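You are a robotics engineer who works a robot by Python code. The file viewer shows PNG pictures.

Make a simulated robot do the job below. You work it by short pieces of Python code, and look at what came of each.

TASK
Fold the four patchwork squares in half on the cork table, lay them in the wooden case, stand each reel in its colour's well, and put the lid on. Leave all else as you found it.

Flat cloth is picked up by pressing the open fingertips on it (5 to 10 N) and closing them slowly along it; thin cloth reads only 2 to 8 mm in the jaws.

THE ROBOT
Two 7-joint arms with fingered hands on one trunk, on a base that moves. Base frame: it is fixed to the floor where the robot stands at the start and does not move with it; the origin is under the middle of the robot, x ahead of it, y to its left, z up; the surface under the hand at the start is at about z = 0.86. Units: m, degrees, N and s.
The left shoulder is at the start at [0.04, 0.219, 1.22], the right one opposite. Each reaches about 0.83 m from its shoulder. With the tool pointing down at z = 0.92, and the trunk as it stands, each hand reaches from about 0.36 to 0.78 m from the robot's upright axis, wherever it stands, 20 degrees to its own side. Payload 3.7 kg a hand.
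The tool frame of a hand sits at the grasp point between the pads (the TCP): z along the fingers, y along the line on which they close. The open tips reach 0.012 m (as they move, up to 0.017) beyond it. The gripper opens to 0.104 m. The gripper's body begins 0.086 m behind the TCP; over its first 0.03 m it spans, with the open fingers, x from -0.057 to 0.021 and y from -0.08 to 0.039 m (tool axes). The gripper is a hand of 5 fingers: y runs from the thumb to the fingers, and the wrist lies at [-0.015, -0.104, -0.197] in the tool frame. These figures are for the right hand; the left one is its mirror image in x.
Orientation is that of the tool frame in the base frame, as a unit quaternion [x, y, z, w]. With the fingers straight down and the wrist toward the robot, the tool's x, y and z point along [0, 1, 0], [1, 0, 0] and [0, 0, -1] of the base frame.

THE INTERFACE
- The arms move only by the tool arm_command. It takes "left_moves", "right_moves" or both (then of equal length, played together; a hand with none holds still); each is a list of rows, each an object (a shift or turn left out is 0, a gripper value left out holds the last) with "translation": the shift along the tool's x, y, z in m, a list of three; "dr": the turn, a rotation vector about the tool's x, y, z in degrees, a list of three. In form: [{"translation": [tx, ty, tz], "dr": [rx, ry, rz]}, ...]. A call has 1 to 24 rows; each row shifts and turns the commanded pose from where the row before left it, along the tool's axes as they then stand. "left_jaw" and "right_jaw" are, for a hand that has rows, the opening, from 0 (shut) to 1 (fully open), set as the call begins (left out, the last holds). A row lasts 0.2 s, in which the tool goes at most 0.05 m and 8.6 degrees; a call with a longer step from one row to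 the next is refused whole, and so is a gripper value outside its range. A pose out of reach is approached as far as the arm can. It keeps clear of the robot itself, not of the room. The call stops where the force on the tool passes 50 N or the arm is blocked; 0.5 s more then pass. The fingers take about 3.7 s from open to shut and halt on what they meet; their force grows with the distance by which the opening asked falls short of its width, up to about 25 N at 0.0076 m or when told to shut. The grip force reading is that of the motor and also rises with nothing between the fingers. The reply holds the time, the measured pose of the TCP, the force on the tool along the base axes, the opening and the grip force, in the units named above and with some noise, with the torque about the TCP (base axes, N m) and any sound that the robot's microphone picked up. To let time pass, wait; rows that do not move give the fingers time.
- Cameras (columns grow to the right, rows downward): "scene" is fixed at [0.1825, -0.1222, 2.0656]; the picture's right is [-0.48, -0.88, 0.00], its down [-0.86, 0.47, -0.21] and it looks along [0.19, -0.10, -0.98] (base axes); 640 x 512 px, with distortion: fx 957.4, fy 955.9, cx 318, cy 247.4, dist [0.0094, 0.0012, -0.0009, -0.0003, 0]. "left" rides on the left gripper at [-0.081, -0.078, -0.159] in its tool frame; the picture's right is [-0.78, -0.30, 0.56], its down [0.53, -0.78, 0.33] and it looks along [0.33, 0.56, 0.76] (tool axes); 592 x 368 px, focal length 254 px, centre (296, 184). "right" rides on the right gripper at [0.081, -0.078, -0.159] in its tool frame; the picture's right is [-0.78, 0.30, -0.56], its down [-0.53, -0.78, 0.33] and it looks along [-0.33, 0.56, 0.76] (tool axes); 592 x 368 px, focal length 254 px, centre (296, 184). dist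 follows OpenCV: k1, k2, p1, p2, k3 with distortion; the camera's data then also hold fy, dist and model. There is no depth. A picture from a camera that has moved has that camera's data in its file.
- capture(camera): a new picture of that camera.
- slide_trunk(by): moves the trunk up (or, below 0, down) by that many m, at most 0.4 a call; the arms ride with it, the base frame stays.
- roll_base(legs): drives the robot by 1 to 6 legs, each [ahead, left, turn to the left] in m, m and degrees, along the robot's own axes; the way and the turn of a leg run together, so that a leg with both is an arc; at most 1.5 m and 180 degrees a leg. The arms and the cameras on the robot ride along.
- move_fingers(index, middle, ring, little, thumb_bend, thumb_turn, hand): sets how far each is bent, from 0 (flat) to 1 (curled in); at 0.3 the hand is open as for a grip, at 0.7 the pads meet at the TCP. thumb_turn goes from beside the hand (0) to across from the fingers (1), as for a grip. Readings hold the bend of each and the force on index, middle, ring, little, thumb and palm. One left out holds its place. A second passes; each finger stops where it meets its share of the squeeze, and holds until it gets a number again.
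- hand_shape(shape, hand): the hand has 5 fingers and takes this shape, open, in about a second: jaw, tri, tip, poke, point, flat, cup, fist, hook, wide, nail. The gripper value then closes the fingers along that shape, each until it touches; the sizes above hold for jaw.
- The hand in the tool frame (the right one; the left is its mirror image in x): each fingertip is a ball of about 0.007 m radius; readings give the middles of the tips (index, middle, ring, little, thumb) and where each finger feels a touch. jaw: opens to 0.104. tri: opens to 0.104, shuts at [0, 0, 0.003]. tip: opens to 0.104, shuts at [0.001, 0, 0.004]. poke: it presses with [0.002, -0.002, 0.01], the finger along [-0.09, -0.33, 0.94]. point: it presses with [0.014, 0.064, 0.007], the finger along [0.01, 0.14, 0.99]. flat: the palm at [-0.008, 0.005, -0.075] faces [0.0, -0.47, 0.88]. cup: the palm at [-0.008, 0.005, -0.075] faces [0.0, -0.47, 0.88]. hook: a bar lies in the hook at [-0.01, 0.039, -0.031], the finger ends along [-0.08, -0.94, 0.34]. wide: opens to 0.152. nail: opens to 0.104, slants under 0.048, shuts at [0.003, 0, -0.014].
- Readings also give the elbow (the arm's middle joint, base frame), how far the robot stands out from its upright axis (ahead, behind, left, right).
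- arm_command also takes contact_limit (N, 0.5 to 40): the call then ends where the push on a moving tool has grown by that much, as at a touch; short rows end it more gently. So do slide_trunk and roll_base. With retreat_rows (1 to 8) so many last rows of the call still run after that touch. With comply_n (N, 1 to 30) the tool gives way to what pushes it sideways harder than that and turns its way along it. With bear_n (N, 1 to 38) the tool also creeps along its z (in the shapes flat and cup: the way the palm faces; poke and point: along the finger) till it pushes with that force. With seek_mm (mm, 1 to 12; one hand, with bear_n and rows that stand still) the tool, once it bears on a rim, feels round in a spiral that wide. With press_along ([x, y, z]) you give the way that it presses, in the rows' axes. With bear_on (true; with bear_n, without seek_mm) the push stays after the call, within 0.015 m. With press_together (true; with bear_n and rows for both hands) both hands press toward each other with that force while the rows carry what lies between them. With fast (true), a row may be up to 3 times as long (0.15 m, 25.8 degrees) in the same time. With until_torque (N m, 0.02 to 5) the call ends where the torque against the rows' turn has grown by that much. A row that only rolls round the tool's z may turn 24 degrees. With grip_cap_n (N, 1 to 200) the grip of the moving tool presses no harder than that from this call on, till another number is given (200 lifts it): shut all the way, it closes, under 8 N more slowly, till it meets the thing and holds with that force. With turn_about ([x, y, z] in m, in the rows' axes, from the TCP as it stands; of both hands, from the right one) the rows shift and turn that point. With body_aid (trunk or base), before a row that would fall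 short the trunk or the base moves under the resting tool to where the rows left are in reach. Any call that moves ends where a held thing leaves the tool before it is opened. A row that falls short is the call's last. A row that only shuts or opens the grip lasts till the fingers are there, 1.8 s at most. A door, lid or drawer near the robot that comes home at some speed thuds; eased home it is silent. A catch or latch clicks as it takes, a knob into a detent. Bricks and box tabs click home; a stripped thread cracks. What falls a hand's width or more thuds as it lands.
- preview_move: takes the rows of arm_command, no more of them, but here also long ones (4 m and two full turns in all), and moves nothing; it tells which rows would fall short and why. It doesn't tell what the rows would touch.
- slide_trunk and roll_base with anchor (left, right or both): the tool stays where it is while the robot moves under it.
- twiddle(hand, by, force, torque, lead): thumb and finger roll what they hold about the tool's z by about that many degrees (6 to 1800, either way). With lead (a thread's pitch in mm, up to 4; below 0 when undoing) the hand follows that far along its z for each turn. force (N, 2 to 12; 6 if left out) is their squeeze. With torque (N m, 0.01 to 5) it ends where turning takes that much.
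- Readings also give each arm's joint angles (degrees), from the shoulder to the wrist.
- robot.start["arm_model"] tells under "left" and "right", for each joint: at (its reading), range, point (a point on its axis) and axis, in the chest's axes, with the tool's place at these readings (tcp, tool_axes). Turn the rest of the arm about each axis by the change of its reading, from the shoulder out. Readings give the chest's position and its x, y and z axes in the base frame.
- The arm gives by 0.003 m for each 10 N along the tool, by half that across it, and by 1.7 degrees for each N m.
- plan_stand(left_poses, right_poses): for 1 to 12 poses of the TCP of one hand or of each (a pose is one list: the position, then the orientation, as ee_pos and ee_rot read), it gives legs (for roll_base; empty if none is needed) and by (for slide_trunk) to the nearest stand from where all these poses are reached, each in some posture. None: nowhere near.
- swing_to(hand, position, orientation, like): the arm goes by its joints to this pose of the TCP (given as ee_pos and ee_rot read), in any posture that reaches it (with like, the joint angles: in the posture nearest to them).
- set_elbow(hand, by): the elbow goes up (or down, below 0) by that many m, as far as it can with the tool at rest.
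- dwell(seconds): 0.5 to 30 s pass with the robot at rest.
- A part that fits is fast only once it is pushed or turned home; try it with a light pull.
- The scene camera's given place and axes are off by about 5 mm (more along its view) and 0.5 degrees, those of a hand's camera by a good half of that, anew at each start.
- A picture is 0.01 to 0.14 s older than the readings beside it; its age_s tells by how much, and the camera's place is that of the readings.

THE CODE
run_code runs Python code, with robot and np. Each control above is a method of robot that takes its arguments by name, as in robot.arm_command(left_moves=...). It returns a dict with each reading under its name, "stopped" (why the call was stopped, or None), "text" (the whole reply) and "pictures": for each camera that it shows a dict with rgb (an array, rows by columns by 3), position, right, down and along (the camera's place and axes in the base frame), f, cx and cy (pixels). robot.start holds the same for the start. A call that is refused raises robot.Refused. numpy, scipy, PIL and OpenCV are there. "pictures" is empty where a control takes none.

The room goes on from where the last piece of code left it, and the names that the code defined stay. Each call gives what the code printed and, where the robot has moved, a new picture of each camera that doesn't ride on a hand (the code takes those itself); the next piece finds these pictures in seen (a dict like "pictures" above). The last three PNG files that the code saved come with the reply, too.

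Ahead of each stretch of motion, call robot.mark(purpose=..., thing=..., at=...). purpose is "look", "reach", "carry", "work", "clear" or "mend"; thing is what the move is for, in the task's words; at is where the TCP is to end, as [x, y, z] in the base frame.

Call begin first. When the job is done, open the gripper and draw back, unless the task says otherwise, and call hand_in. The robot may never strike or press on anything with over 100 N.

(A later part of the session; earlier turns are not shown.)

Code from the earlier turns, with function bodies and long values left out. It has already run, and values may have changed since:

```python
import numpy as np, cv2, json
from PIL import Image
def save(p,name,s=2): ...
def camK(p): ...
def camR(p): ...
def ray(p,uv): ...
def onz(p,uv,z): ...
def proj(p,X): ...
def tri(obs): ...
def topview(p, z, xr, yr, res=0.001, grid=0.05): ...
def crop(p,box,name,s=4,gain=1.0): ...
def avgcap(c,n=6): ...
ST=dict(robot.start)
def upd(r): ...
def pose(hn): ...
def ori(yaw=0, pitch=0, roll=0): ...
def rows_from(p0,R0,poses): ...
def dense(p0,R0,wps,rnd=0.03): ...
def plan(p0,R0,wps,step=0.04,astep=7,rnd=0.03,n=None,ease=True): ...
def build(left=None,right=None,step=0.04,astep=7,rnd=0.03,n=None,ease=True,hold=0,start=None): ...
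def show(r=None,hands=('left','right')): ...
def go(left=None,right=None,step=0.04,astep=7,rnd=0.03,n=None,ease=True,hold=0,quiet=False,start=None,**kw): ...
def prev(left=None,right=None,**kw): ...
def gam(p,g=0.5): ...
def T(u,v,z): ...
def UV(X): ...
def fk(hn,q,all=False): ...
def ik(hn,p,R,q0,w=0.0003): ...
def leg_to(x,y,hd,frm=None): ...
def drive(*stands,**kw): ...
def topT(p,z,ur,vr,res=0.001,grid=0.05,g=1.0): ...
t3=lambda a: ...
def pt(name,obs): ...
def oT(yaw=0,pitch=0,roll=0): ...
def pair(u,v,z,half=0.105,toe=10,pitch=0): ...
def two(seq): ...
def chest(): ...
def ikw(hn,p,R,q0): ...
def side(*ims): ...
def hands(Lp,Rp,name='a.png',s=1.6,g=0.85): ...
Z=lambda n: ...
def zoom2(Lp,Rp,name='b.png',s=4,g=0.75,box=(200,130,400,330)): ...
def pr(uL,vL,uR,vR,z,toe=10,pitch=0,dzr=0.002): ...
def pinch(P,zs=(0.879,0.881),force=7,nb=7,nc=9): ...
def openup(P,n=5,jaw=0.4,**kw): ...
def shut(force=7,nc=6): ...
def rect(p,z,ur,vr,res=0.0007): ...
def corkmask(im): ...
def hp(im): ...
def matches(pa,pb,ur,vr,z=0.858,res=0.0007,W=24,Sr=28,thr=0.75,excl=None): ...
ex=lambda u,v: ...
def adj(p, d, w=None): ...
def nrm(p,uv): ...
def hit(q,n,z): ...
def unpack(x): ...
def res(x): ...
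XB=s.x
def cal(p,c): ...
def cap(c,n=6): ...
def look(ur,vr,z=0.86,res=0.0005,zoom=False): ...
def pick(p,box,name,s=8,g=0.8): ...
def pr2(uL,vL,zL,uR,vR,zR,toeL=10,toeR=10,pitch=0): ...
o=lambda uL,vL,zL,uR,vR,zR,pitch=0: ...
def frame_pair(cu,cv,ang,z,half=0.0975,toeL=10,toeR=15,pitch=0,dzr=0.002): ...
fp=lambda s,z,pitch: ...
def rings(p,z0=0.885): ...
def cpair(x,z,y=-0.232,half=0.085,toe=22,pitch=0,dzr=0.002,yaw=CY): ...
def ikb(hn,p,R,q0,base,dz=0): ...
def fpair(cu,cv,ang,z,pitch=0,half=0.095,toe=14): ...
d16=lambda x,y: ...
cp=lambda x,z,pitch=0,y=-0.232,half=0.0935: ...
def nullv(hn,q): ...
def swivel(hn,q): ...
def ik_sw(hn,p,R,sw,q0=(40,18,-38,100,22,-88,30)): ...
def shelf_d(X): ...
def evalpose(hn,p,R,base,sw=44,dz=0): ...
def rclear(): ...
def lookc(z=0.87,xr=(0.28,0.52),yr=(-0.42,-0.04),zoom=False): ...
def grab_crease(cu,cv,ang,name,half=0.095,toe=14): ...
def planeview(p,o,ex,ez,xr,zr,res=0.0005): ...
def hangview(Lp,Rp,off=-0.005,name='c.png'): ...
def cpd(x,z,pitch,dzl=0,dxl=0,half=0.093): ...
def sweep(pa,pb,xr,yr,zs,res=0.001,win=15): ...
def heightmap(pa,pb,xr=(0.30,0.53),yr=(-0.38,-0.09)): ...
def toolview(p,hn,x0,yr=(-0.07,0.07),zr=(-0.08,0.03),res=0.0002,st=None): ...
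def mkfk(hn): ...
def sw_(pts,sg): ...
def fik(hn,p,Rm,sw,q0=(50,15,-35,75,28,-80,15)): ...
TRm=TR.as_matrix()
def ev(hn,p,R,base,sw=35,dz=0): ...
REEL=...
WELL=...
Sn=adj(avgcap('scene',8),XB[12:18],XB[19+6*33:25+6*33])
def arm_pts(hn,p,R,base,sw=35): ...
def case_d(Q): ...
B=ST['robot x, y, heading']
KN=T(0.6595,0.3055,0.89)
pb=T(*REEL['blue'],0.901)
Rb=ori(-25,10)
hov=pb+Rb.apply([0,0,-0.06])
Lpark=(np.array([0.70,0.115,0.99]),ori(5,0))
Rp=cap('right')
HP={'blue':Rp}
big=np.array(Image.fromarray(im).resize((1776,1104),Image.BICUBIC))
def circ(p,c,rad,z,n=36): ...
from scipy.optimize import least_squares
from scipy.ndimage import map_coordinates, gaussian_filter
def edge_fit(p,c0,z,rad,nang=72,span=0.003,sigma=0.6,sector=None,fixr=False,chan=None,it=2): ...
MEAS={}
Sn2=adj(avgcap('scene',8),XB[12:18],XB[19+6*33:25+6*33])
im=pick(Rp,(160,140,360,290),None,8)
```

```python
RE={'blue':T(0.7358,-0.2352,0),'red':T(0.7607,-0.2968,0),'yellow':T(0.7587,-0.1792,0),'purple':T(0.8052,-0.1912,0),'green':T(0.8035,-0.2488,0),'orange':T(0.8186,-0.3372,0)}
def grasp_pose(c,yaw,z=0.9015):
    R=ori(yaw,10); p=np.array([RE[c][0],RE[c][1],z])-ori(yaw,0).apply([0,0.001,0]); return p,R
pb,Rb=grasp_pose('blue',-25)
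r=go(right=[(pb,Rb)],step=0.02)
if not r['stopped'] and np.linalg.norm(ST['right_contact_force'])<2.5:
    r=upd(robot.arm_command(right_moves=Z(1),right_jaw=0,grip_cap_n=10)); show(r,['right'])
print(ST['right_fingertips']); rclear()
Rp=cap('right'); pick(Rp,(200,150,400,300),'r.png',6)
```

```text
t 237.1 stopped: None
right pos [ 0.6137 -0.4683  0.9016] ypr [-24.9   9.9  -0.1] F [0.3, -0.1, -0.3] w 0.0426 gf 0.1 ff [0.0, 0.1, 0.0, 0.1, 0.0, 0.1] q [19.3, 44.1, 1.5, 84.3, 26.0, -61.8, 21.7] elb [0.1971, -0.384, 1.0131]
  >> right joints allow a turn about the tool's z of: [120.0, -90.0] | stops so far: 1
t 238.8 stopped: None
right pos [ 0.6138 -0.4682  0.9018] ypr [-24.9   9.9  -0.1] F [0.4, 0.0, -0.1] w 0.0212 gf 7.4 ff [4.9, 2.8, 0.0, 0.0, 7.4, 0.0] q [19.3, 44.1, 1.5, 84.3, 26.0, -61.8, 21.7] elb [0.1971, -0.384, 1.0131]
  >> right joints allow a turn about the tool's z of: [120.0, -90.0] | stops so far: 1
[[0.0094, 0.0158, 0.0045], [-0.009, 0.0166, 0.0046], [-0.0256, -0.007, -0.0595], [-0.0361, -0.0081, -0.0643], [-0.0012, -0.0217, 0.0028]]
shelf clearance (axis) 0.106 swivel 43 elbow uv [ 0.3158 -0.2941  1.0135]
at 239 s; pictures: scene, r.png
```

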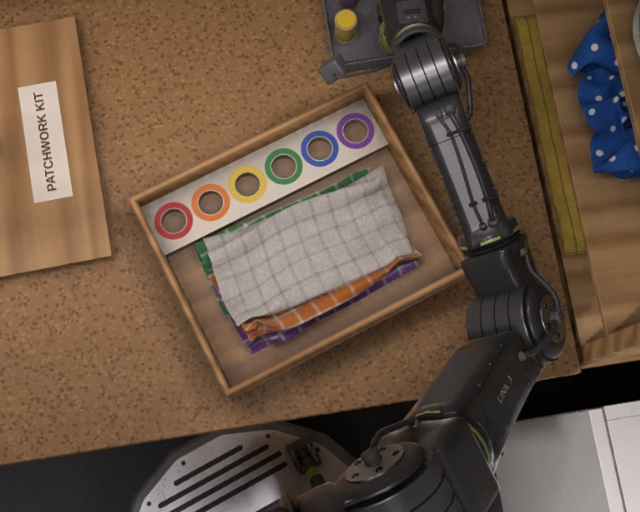

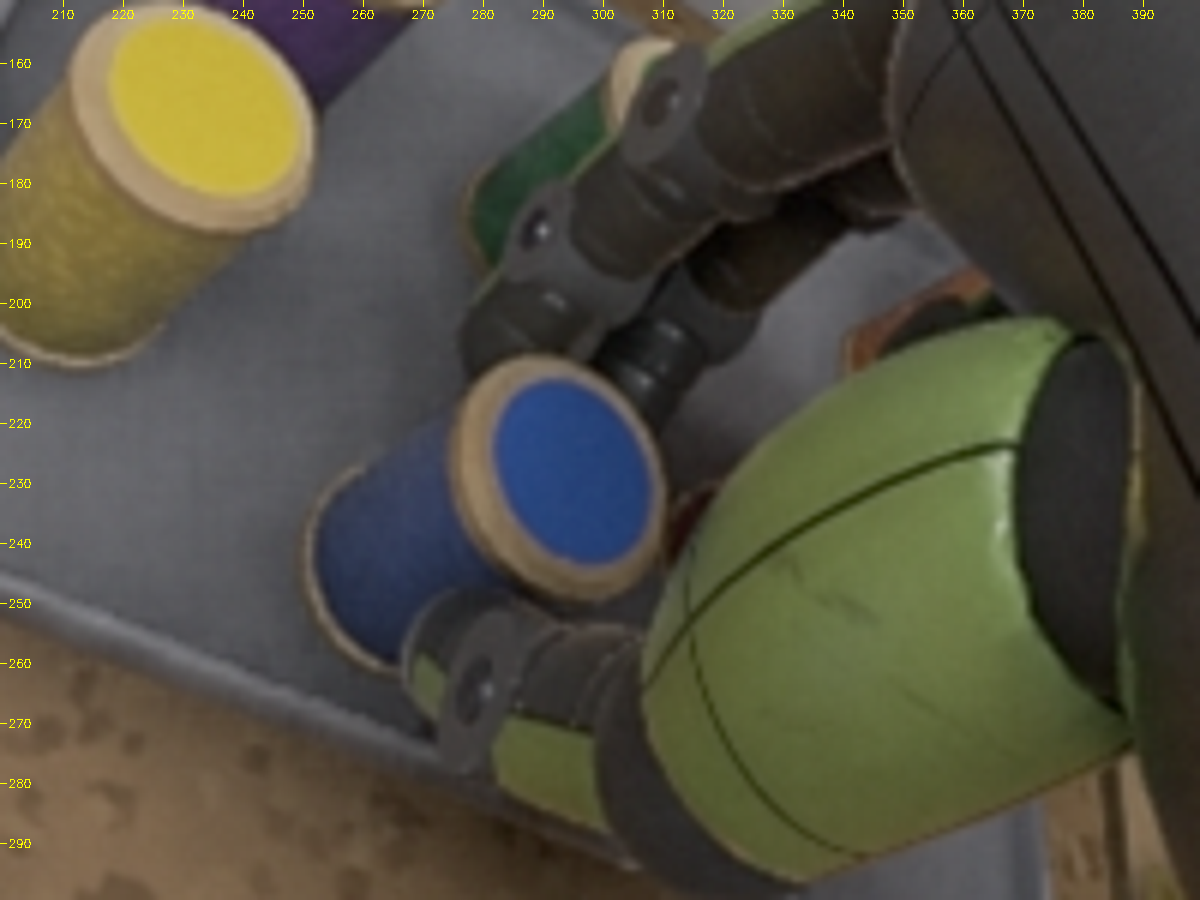

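```python
def reel_in_hand(p,zt,show_=None,c0=None):
    """top disc and bottom flange centres (world) assuming top at height zt"""
    P,R=pose('right')
    c0=P+R.apply([0,-0.001,0]) if c0 is None else c0
    ct,rt,it_=edge_fit(p,c0,zt,0.0114,span=0.0028,it=3)
    d=np.array(p['position'])[:2]-ct; az=np.degrees(np.arctan2(d[1],d[0]))
    sec=lambda a:(((a-az+180)%360-180)>-75)&(((a-az+180)%360-180)<35)
    cb,rb,ib=edge_fit(p,ct,zt-0.0405,0.0145,span=0.0022,it=3,sector=sec,fixr=True,nang=144,chan=(-1,-0.5,0.7))
    return ct,rt,it_,cb,ib
ct,rt,it_,cb,ib=reel_in_hand(Rp,0.904)
P,R=pose('right'); print('top',ct,rt,it_,'bottom',cb,ib,'tool',R.inv().apply(np.r_[ct,0.904]-P),R.inv().apply(np.r_[cb,0.862]-P))
box=(230,190,330,280)
im=pick(Rp,box,None,10)
for cc,rad,z,col in((ct,0.0114,0.904,(0,255,255)),(ct,0.0145,0.9035,(255,255,255)),(ct,0.0145,0.862,(255,0,255)),(cb,0.0145,0.8635,(255,255,0))):
    uv=circ(Rp,cc,rad,z); cv2.polylines(im,[np.round((uv-box[:2]+0.5)*10-0.5).astype(np.int32)],False,col,1)
Image.fromarray(im).save('g.png')
HP['blue_g']=Rp; GP={'blue':(P,R)}
def well_pose(c,z,yaw=-8,off=(0,0)):
    return np.array([WELL[c][0]+off[0],WELL[c][1]+off[1],z])+ori(yaw,0).apply([0,0.0012,0]),ori(yaw,10)
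pw,Rw=well_pose('blue',0.930)
robot.mark(purpose='carry',thing='blue reel',at=[float(pw[0]),float(pw[1]),0.912])
r=go(right=[(np.r_[P[:2],0.972],R),(np.r_[pw[:2],0.972],Rw),(pw,Rw)],step=0.035,rnd=0.02)
rclear(); print(ST['right_fingertips'])
Rp=cap('right'); pick(Rp,(190,160,370,310),'r.png',7)
```

```text
top [ 0.6139 -0.4687] 0.011868660554283561 0.6805555555555556 bottom [ 0.6142 -0.4683] 1.0 tool [-0.0005  0.0006 -0.0021] [ 0.0002 -0.0065  0.0393]
t 241.1 stopped: None
right pos [ 0.5221 -0.3124  0.9291] ypr [-7.9 10.3 -0.3] F [0.4, -0.2, -0.3] w 0.0203 gf 10.1 ff [6.5, 3.7, 0.1, 0.0, 10.0, 0.0] q [-0.3, 43.4, 5.5, 121.5, 28.3, -72.9, 25.8] elb [0.122, -0.382, 0.9919]
  >> right joints allow a turn about the tool's z of: [230.0, -210.0] | stops so far: 1
shelf clearance (axis) 0.085 swivel 47 elbow uv [ 0.2438 -0.3179  0.9925]
[[0.0088, 0.0163, 0.0037], [-0.009, 0.0166, 0.0046], [-0.0252, -0.0037, -0.0657], [-0.037, -0.0048, -0.0709], [-0.0004, -0.0221, 0.0021]]
at 241 s; pictures: scene, g.png, r.png
```

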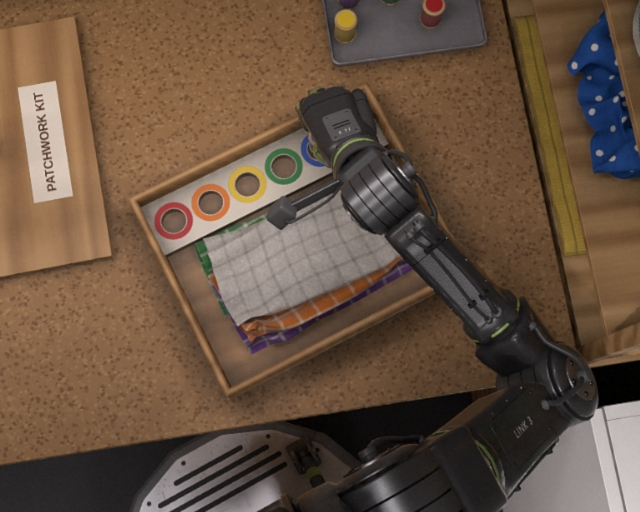

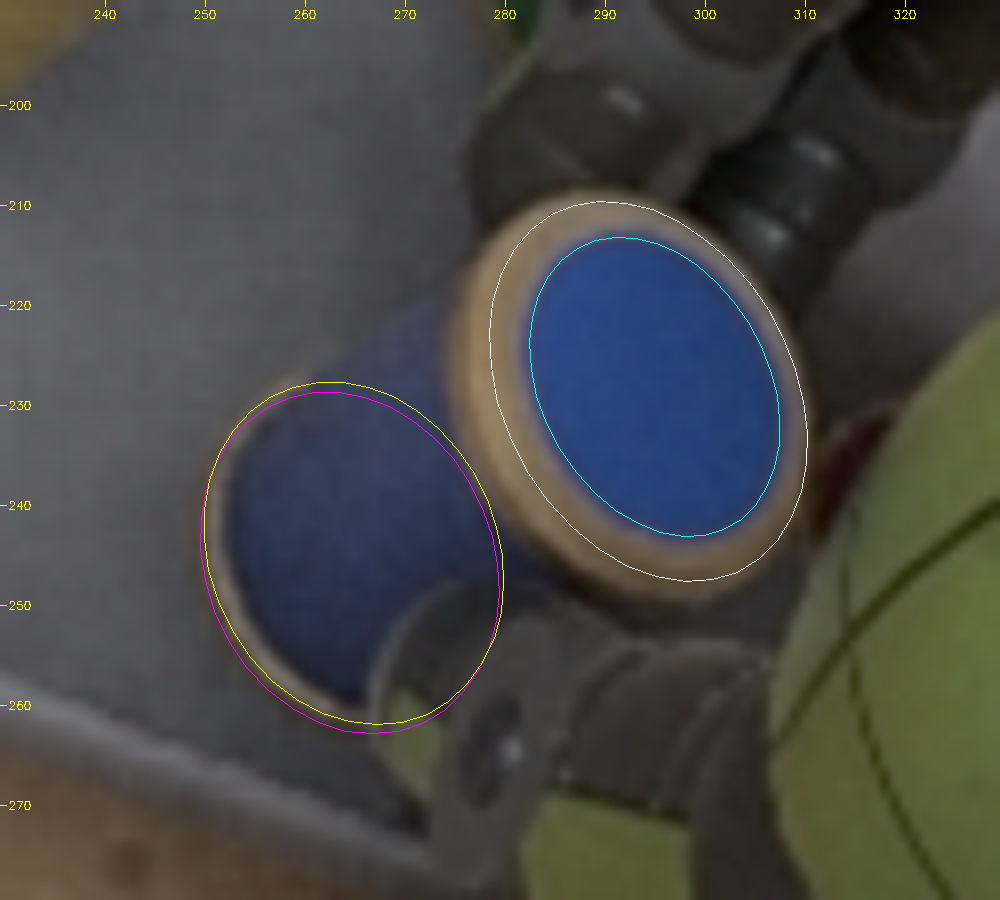

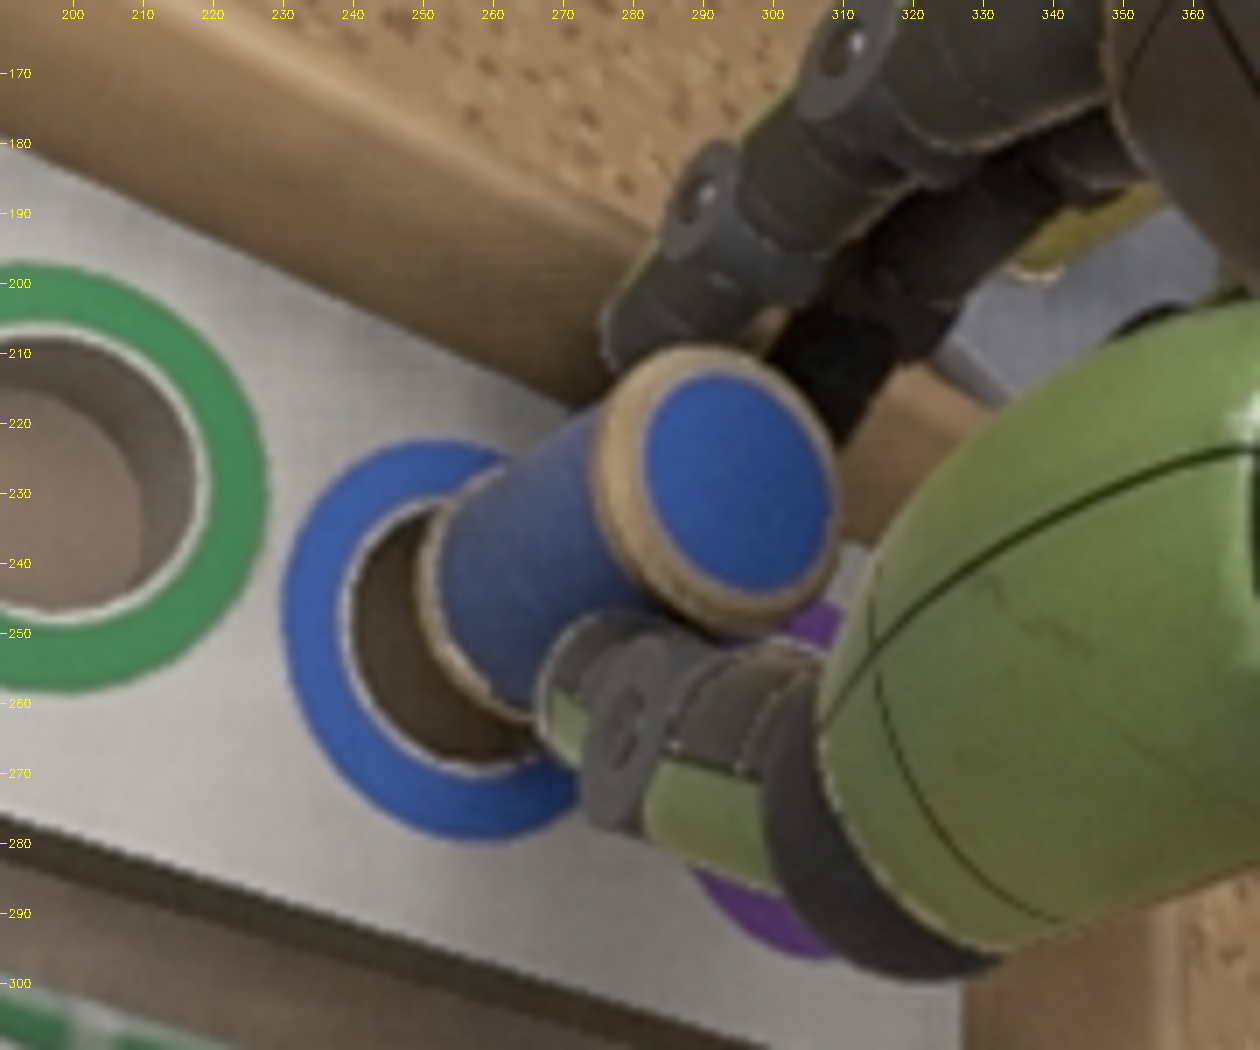

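```python
def well_fit(p,c,z=0.880):
    d=np.array(p['position'])[:2]-np.array(WELL[c]); az=np.degrees(np.arctan2(d[1],d[0]))
    sec=lambda a:(((a-az+180)%360-180)>-105)&(((a-az+180)%360-180)<50)
    return edge_fit(p,WELL[c],z,RING,span=0.003,it=3,sector=sec,fixr=True,nang=144)
for c in ('green','yellow'):
    print(c,[ (np.round(a[0]-WELL[c],4),round(a[1],4),a[2]) for a in (edge_fit(Rp,WELL[c],0.880,0.0235,span=0.003,it=3),edge_fit(Rp,WELL[c],0.880,0.0155,span=0.0012,it=3,chan=(1,1,1)))])
for c in WELL:
    a=edge_fit(Sn2,WELL[c],0.880,0.0235,span=0.003,it=3); print('scene',c,np.round(a[0]-WELL[c],4),round(a[1],4),a[2])
RING=0.0235
def align(c,p,name='r.png'):
    P,R=pose('right'); zt=0.904+(P[2]-GP[c][0][2])
    ct,rt,it_,cb,ib=reel_in_hand(p,zt)
    cw,_,iw=well_fit(p,c)
    print('top',np.round(ct,4),round(rt,4),round(it_,2),'bottom',np.round(cb,4),round(ib,2),'well',np.round(cw,4),round(iw,2),'well-bottom mm',np.round((cw-cb)*1000,1),'well-top',np.round((cw-ct)*1000,1))
    box=(215,195,325,295); im=pick(p,box,None,10)
    for cc,rad,z,col in((ct,0.0114,zt,(0,255,255)),(cb,0.0145,zt-0.0405,(255,255,0)),(cw,RING,0.88,(255,0,255)),(cw,0.0157,0.88,(255,0,255))):
        uv=circ(p,cc,rad,z); cv2.polylines(im,[np.round((uv-box[:2]+0.5)*10-0.5).astype(np.int32)],False,col,1)
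    Image.fromarray(im).save(name)
    return cw-cb
d=align('blue',Rp)
```

```text
green [(array([-0.0003,  0.0026]), np.float64(0.0245), 1.0), (array([-0.    ,  0.0007]), np.float64(0.0173), 0.6111111111111112)]
yellow [(array([-0.0004,  0.0027]), np.float64(0.0248), 0.9444444444444444), (array([-0.0004,  0.0021]), np.float64(0.0159), 0.7638888888888888)]
scene red [0.0002 0.0001] 0.0244 1.0
scene orange [ 0.0003 -0.0002] 0.0245 1.0
scene yellow [-0.0001  0.0001] 0.0247 0.8472222222222222
scene green [-0.0001  0.0002] 0.0244 1.0
scene blue [-0.0001  0.    ] 0.0243 1.0
scene purple [0.0001 0.0001] 0.0244 1.0
top [ 0.5219 -0.3131] 0.0122 0.68 bottom [ 0.522 -0.312] 0.89 well [ 0.5205 -0.3097] 0.76 well-bottom mm [-1.5  2.3] well-top [-1.5  3.4]
at 241 s; pictures: r.png
```

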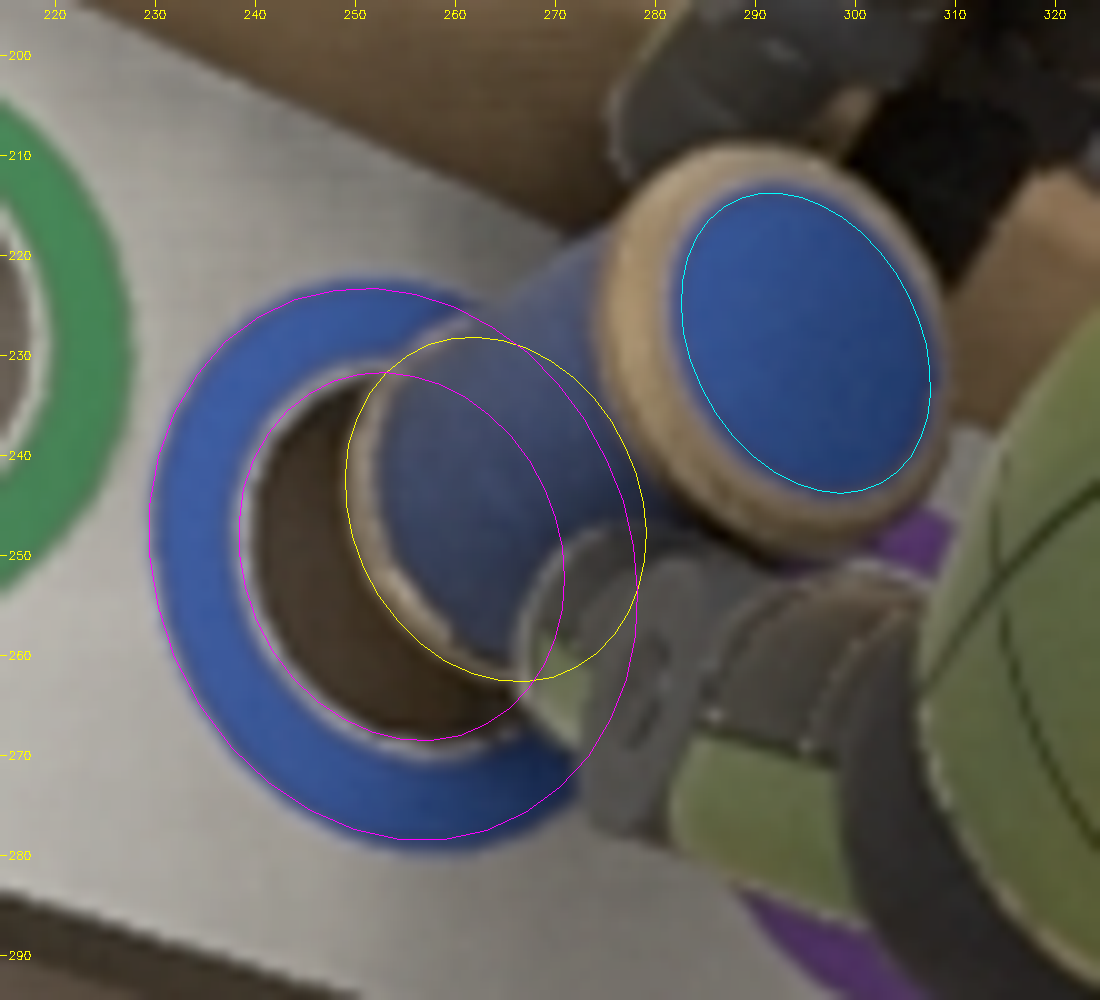

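```python
RING=0.0244
d=align('blue',Rp)
P,R=pose('right'); Rw=ori(-8,10)
tgt=np.r_[P[:2]+d,0.906]
r=go(right=[(np.r_[tgt[:2],0.924],Rw),(tgt,Rw)],step=0.006,rnd=0.001,contact_limit=3)
print(ST['right_fingertips']); rclear()
Rp=cap('right'); pick(Rp,(190,160,370,310),'r.png',7)
```

```text
top [ 0.5219 -0.3131] 0.0122 0.68 bottom [ 0.522 -0.312] 0.89 well [ 0.5208 -0.3107] 1.0 well-bottom mm [-1.2  1.3] well-top [-1.2  2.4]
t 242.5 stopped: stopped in row 4 (right hand): the force on the tool changed by as much as was asked; the commanded pose now lies on the row's line, as far along as the tool got
right pos [ 0.5206 -0.3112  0.918 ] ypr [-8.   9.6  0. ] F [0.3, -0.1, -0.5] w 0.0204 gf 10.2 ff [6.7, 3.8, 0.0, 0.0, 10.0, 0.0] q [-1.2, 42.8, 5.1, 120.7, 27.8, -71.8, 25.6] elb [0.118, -0.379, 0.989]
  >> right joints allow a turn about the tool's z of: [230.0, -210.0] | stops so far: 1 | stopped in row 4 (right hand): the force on the tool changed by as much as was asked; the commanded pose now lies on the row's line, as far along as the tool got
[[0.0081, 0.015, 0.0034], [-0.009, 0.0166, 0.0046], [-0.0252, -0.0037, -0.0657], [-0.037, -0.0048, -0.0709], [-0.0004, -0.0221, 0.0021]]
shelf clearance (axis) 0.087 swivel 47 elbow uv [ 0.2395 -0.3167  0.9899]
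at 242 s; pictures: scene, r.png
```

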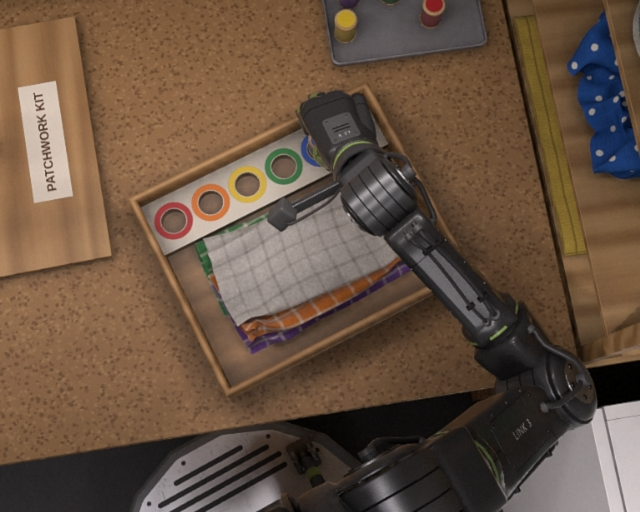

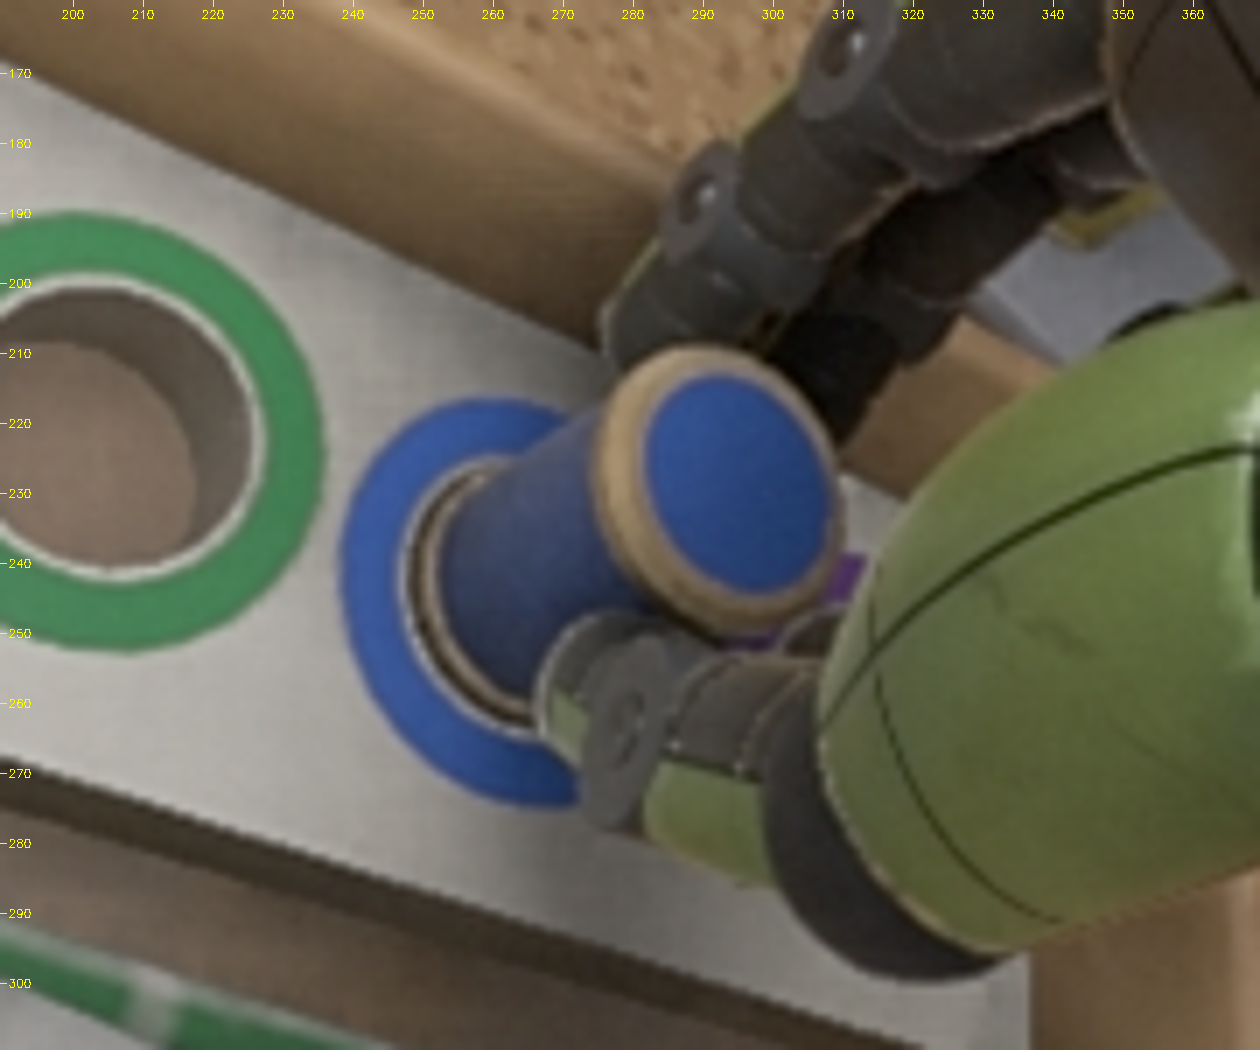

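```python
Rp=cap('right',12)
P,R=pose('right')
cw,_,iw=well_fit(Rp,'blue'); print(cw,iw,P)
im=topview(gam(Rp,0.8),0.880,(cw[0]-0.03,cw[0]+0.03),(cw[1]-0.03,cw[1]+0.03),0.00006,0)
for rad,col in((0.0159,(255,0,255)),(0.0244,(255,0,255))):
    cv2.circle(im,(500,500),int(rad/0.00006),col,1)
Image.fromarray(im).save('g.png')
# radial profiles
img=np.asarray(Rp['rgb']).astype(float)
s=np.arange(0.010,0.020,0.0004)
print('r   ',' '.join(f'{x*1000:4.1f}' for x in s))
for a in range(20,181,20):
    t=np.radians(a); X=cw+np.outer(s,[np.cos(t),np.sin(t)]); uv=proj(Rp,np.c_[X,np.full(len(s),0.88)])
    v=map_coordinates(img[...,0],[uv[:,1],uv[:,0]],order=3); print(f'{a:3d} ',' '.join(f'{x:4.0f}' for x in v))
```

```text
[ 0.5209 -0.3107] 1.0 [ 0.5206 -0.3112  0.918 ]
r    10.0 10.4 10.8 11.2 11.6 12.0 12.4 12.8 13.2 13.6 14.0 14.4 14.8 15.2 15.6 16.0 16.4 16.8 17.2 17.6 18.0 18.4 18.8 19.2 19.6
 20    51   50   51   52   53   54   54   54   53   54   55   57   60   64   69   73   74   69   57   45   37   33   31   31   31
 40    48   48   50   51   52   53   54   56   64   80   99  112  108   93   86   95  104   97   77   57   44   39   37   37   37
 60    45   46   46   45   44   46   52   68   88  102  100   83   63   58   75   96  102   91   72   55   44   40   39   38   38
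 80    42   41   39   37   39   49   66   86   98   95   80   60   47   51   73   97  103   90   71   55   45   42   42   42   42
100    35   33   32   35   43   61   88  111  113   94   71   53   47   55   75   99  114  105   80   59   47   41   40   41   40
120    32   29   29   36   49   71   92  102   97   85   72   61   53   55   77  107  120  104   77   56   45   41   41   41   41
140    30   28   26   29   41   63   88  104  105   91   72   54   42   45   66   96  115  109   85   61   47   41   40   40   39
160    26   25   24   26   35   53   77   93   95   84   67   50   38   41   62   88  105  101   80   56   41   36   36   36   36
180    29   29   29   28   27   29   40   58   77   85   76   56   35   27   39   62   77   75   59   40   29   24   24   25   26
at 242 s; pictures: g.png
```

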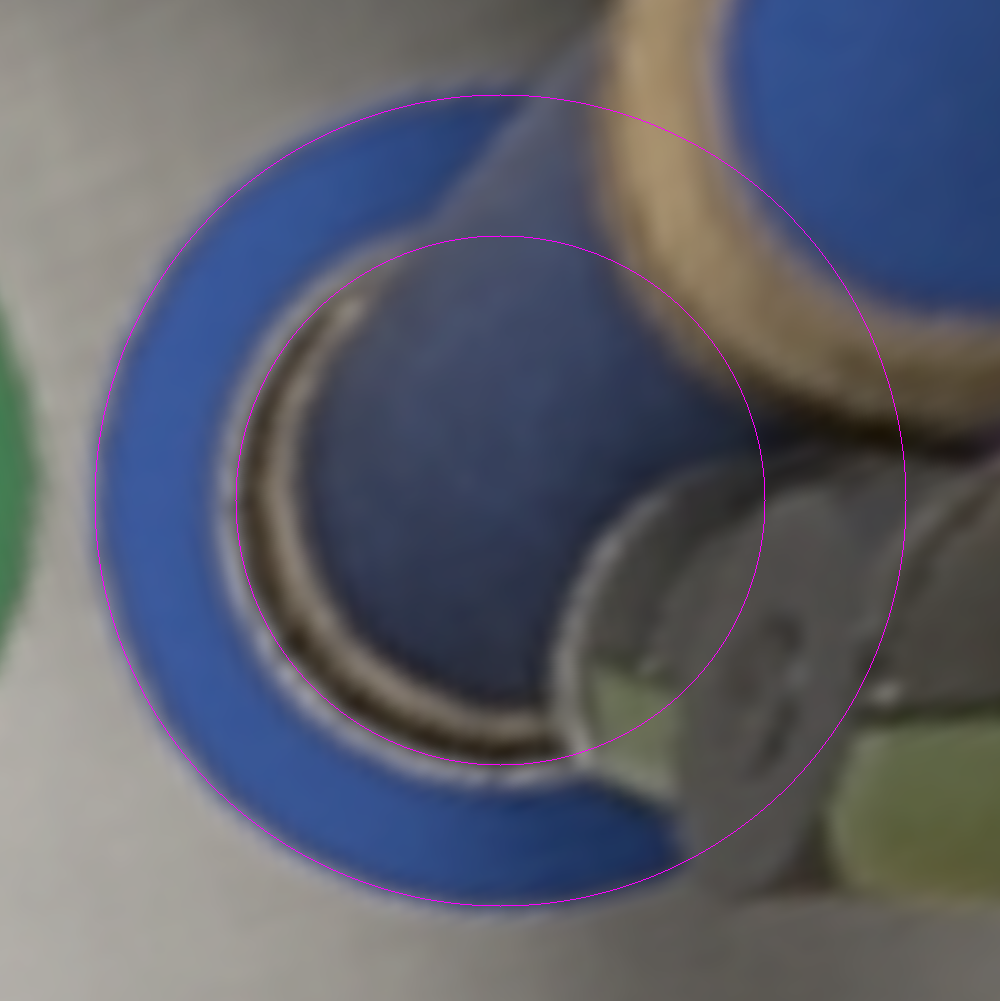

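```python
d0=align('blue',Rp)
P,R=pose('right')
sh=np.array([-0.0005,0.001,0])
rows=[{'translation':list(map(float,R.inv().apply(sh)))}]+[{'translation':list(map(float,R.inv().apply([0,0,-0.004])))}]*3
r=upd(robot.arm_command(right_moves=rows,contact_limit=4)); show(r,['right'])
print(ST['right_fingertips'])
Rp=cap('right'); pick(Rp,(190,160,370,310),'r.png',7)
```

```text
top [ 0.5207 -0.312 ] 0.012 0.79 bottom [ 0.5214 -0.3111] 1.0 well [ 0.5209 -0.3107] 1.0 well-bottom mm [-0.5  0.4] well-top [0.2 1.3]
t 243.7 stopped: None
right pos [ 0.5198 -0.3099  0.9069] ypr [-8.   9.8  0. ] F [-1.1, -0.1, 0.8] w 0.0203 gf 8.1 ff [6.3, 6.0, 0.1, 0.1, 10.3, 0.0] q [-2.2, 41.9, 4.5, 119.9, 26.4, -69.8, 25.4] elb [0.1139, -0.375, 0.9861]
  >> right joints allow a turn about the tool's z of: [230.0, -210.0] | stops so far: 1
[[0.0081, 0.015, 0.0034], [-0.0085, 0.0147, 0.0038], [-0.0252, -0.0037, -0.0657], [-0.037, -0.0048, -0.0709], [-0.0004, -0.0221, 0.0021]]
at 244 s; pictures: scene, r.png
```

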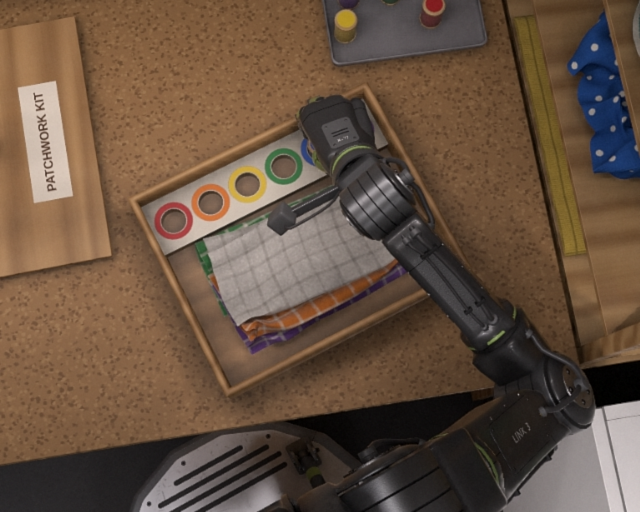

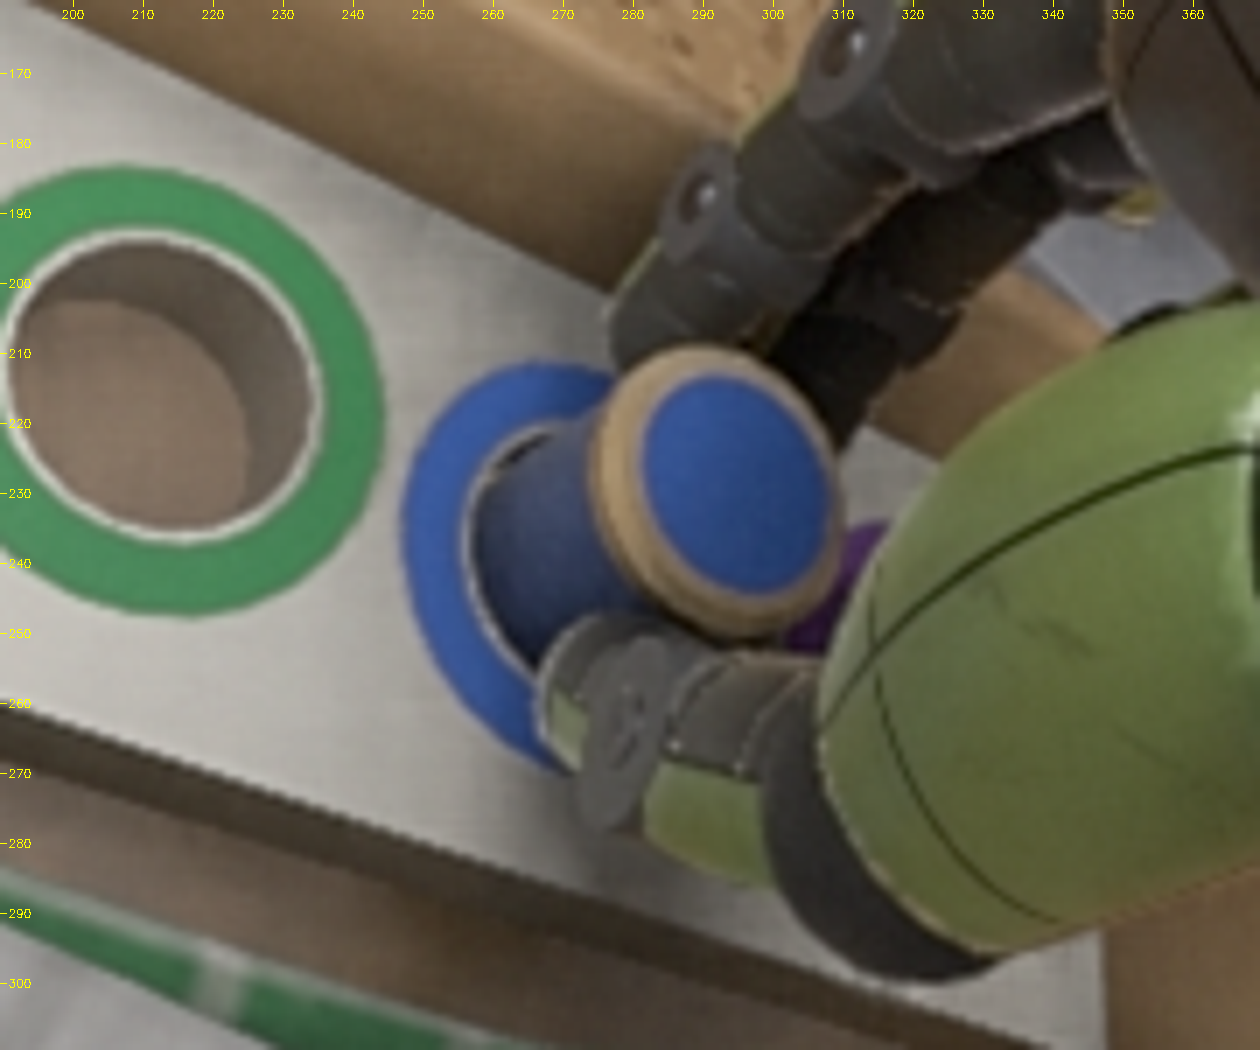

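```python
P,R=pose('right')
robot.mark(purpose='clear',thing='blue reel',at=[float(P[0]-0.002),float(P[1]),0.95])
def wr(R,*ds): return [{'translation':list(map(float,R.inv().apply(d)))} for d in ds]
rows=wr(R,[-0.0015,0,0.0005],[-0.001,0,0.0015],[0,0,0.004],[0,0,0.008],[0,0,0.014],[0,0,0.012])
r=upd(robot.arm_command(right_moves=rows,right_jaw=0.29)); show(r,['right'])
print(ST['right_fingertips'])
Rp=cap('right'); pick(Rp,(150,160,370,330),'r.png',6)
B=ST['robot x, y, heading']
for c,yw in (('red',-30),('red',-45),('orange',-38),('orange',-50),('green',-30),('yellow',12),('purple',-25)):
    out=''
    for sw in (30,40,50):
        for z in (0.9015,0.972):
            p,Rr=grasp_pose(c,yw,z); q,e,dd,el,s=ev('right',p,Rr,B,sw); out+=f' | sw{sw} z{z:.2f} {dd:.3f}'
    print(c,yw,out)
for c in WELL:
    out=''
    for sw in (30,40,50):
        for z in (0.91,0.972):
            p,Rr=well_pose(c,z); q,e,Q,W=arm_pts('right',p,Rr,B,sw); QU=Q@TRm; dd=np.hypot(np.maximum(0.265-QU[:,0],0),np.maximum(QU[:,1]+0.40,0)).min(); out+=f' | sw{sw} z{z:.2f} {dd:.3f} cs{case_d(Q):.3f}'
    print(c,out)
```

```text
t 245.4 stopped: None
right pos [ 0.5181 -0.3103  0.9462] ypr [-8.   9.6 -0.1] F [0.3, -0.1, -0.3] w 0.0291 gf 0.1 ff [0.0, 0.1, 0.0, 0.0, 0.0, 0.0] q [1.1, 44.6, 6.3, 123.4, 30.3, -76.4, 26.5] elb [0.127, -0.387, 0.9979]
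  >> right joints allow a turn about the tool's z of: [230.0, -210.0] | stops so far: 1
[[0.0097, 0.0225, 0.0053], [-0.0092, 0.0214, 0.0046], [-0.0253, -0.0079, -0.0562], [-0.0363, -0.0084, -0.0624], [0.0, -0.024, 0.0028]]
red -30  | sw30 z0.90 0.113 | sw30 z0.97 0.113 | sw40 z0.90 0.107 | sw40 z0.97 0.095 | sw50 z0.90 0.087 | sw50 z0.97 0.075
red -45  | sw30 z0.90 0.143 | sw30 z0.97 0.133 | sw40 z0.90 0.120 | sw40 z0.97 0.109 | sw50 z0.90 0.100 | sw50 z0.97 0.088
orange -38  | sw30 z0.90 0.092 | sw30 z0.97 0.092 | sw40 z0.90 0.092 | sw40 z0.97 0.092 | sw50 z0.90 0.092 | sw50 z0.97 0.092
orange -50  | sw30 z0.90 0.120 | sw30 z0.97 0.120 | sw40 z0.90 0.120 | sw40 z0.97 0.120 | sw50 z0.90 0.120 | sw50 z0.97 0.120
green -30  | sw30 z0.90 0.160 | sw30 z0.97 0.150 | sw40 z0.90 0.140 | sw40 z0.97 0.129 | sw50 z0.90 0.123 | sw50 z0.97 0.111
yellow 12  | sw30 z0.90 0.136 | sw30 z0.97 0.135 | sw40 z0.90 0.125 | sw40 z0.97 0.113 | sw50 z0.90 0.107 | sw50 z0.97 0.094
purple -25  | sw30 z0.90 0.177 | sw30 z0.97 0.168 | sw40 z0.90 0.157 | sw40 z0.97 0.147 | sw50 z0.90 0.139 | sw50 z0.97 0.128
red  | sw30 z0.91 0.210 cs0.075 | sw30 z0.97 0.229 cs0.063 | sw40 z0.91 0.185 cs0.081 | sw40 z0.97 0.201 cs0.075 | sw50 z0.91 0.165 cs0.093 | sw50 z0.97 0.177 cs0.101
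orange  | sw30 z0.91 0.185 cs0.086 | sw30 z0.97 0.198 cs0.081 | sw40 z0.91 0.154 cs0.095 | sw40 z0.97 0.165 cs0.093 | sw50 z0.91 0.130 cs0.109 | sw50 z0.97 0.137 cs0.113
yellow  | sw30 z0.91 0.168 cs0.094 | sw30 z0.97 0.172 cs0.097 | sw40 z0.91 0.133 cs0.105 | sw40 z0.97 0.136 cs0.113 | sw50 z0.91 0.104 cs0.119 | sw50 z0.97 0.106 cs0.134
green  | sw30 z0.91 0.157 cs0.100 | sw30 z0.97 0.152 cs0.110 | sw40 z0.91 0.119 cs0.112 | sw40 z0.97 0.114 cs0.128 | sw50 z0.91 0.087 cs0.127 | sw50 z0.97 0.082 cs0.150
blue  | sw30 z0.91 0.148 cs0.104 | sw30 z0.97 0.135 cs0.119 | sw40 z0.91 0.112 cs0.118 | sw40 z0.97 0.098 cs0.140 | sw50 z0.91 0.079 cs0.132 | sw50 z0.97 0.066 cs0.162
purple  | sw30 z0.91 0.138 cs0.108 | sw30 z0.97 0.121 cs0.127 | sw40 z0.91 0.104 cs0.122 | sw40 z0.97 0.086 cs0.149 | sw50 z0.91 0.074 cs0.136 | sw50 z0.97 0.055 cs0.170
at 245 s; pictures: scene, r.png
```

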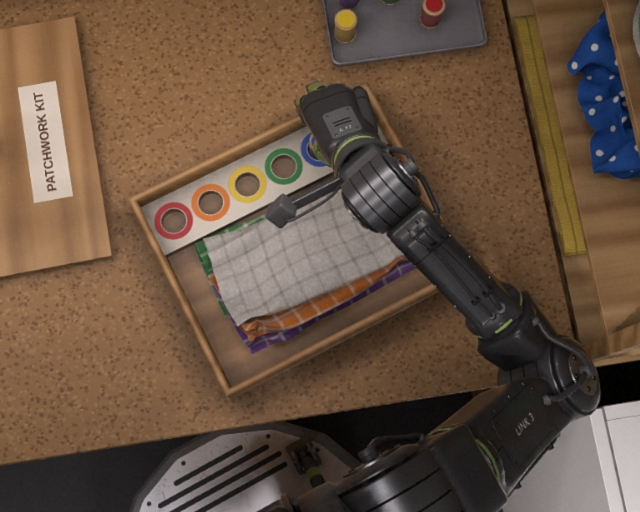

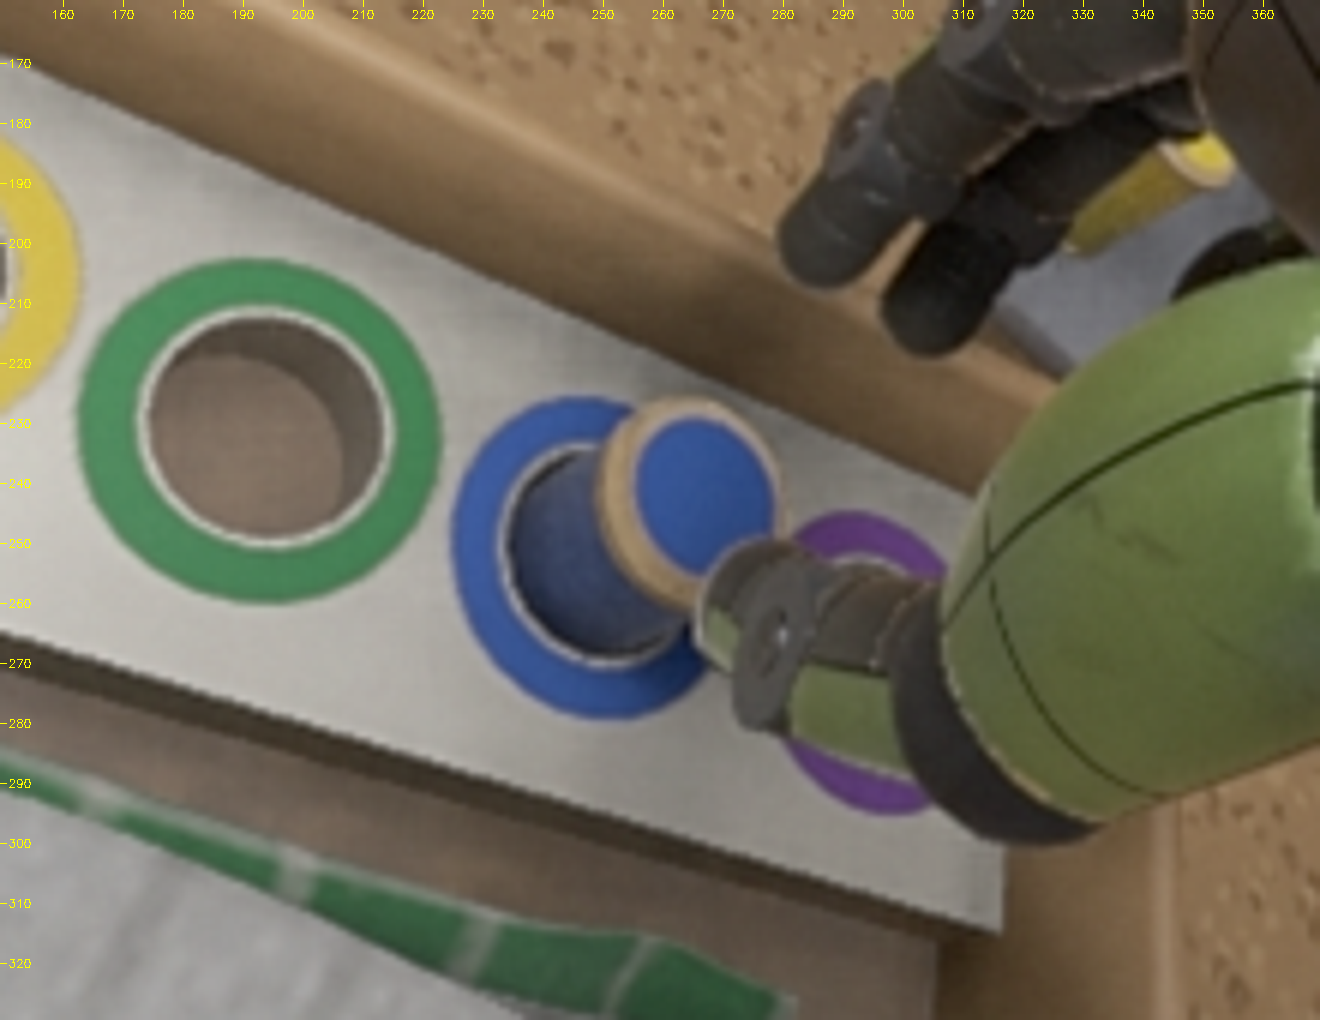

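```python
pr,Rr=grasp_pose('red',-40)
robot.mark(purpose='reach',thing='red reel',at=[float(x) for x in pr])
r=upd(robot.set_elbow(hand='right',by=-0.04)); show(r,['right']); rclear()
P,R=pose('right')
def reach(c,yaw,jaw=0.39):
    p,Rg=grasp_pose(c,yaw)
    r=go(right=[(np.r_[(p+Rg.apply([0,0,-0.05]))[:2],0.953],Rg),(p,Rg)],step=0.035,rnd=0.02,right_jaw=jaw)
    rclear(); return r
def grip(c):
    r=upd(robot.arm_command(right_moves=Z(1),right_jaw=0,grip_cap_n=10)); show(r,['right']); print(ST['right_fingertips'])
    GP[c]=pose('right'); HP[c+'_g']=cap('right'); return r
r=reach('red',-40)
Rp=cap('right'); pick(Rp,(200,150,400,300),'r.png',6)
```

```text
t 246.4 stopped: None
right pos [ 0.5184 -0.3109  0.9461] ypr [-8.3  9.8  0.1] F [0.2, -0.2, -0.3] w 0.0291 gf 0.0 ff [0.0, 0.1, 0.1, 0.0, 0.0, 0.0] q [3.6, 31.7, 12.9, 123.3, 26.1, -82.6, 14.3] elb [0.139, -0.333, 0.957]
  >> stops so far: 1
shelf clearance (axis) 0.136 swivel 31 elbow uv [ 0.2437 -0.2658  0.9569]
t 248.9 stopped: None
right pos [ 0.6164 -0.5331  0.9009] ypr [-39.9   9.9   0.2] F [0.3, -0.2, -0.1] w 0.0399 gf 0.1 ff [0.0, 0.0, 0.0, 0.0, 0.0, 0.1] q [26.6, 35.6, 12.2, 73.7, 10.2, -64.2, 20.9] elb [0.2348, -0.3501, 1.0029]
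  >> right joints allow a turn about the tool's z of: [80.0, -80.0] | stops so far: 1
shelf clearance (axis) 0.105 swivel 26 elbow uv [ 0.3403 -0.2503  1.0024]
at 249 s; pictures: scene, r.png
```

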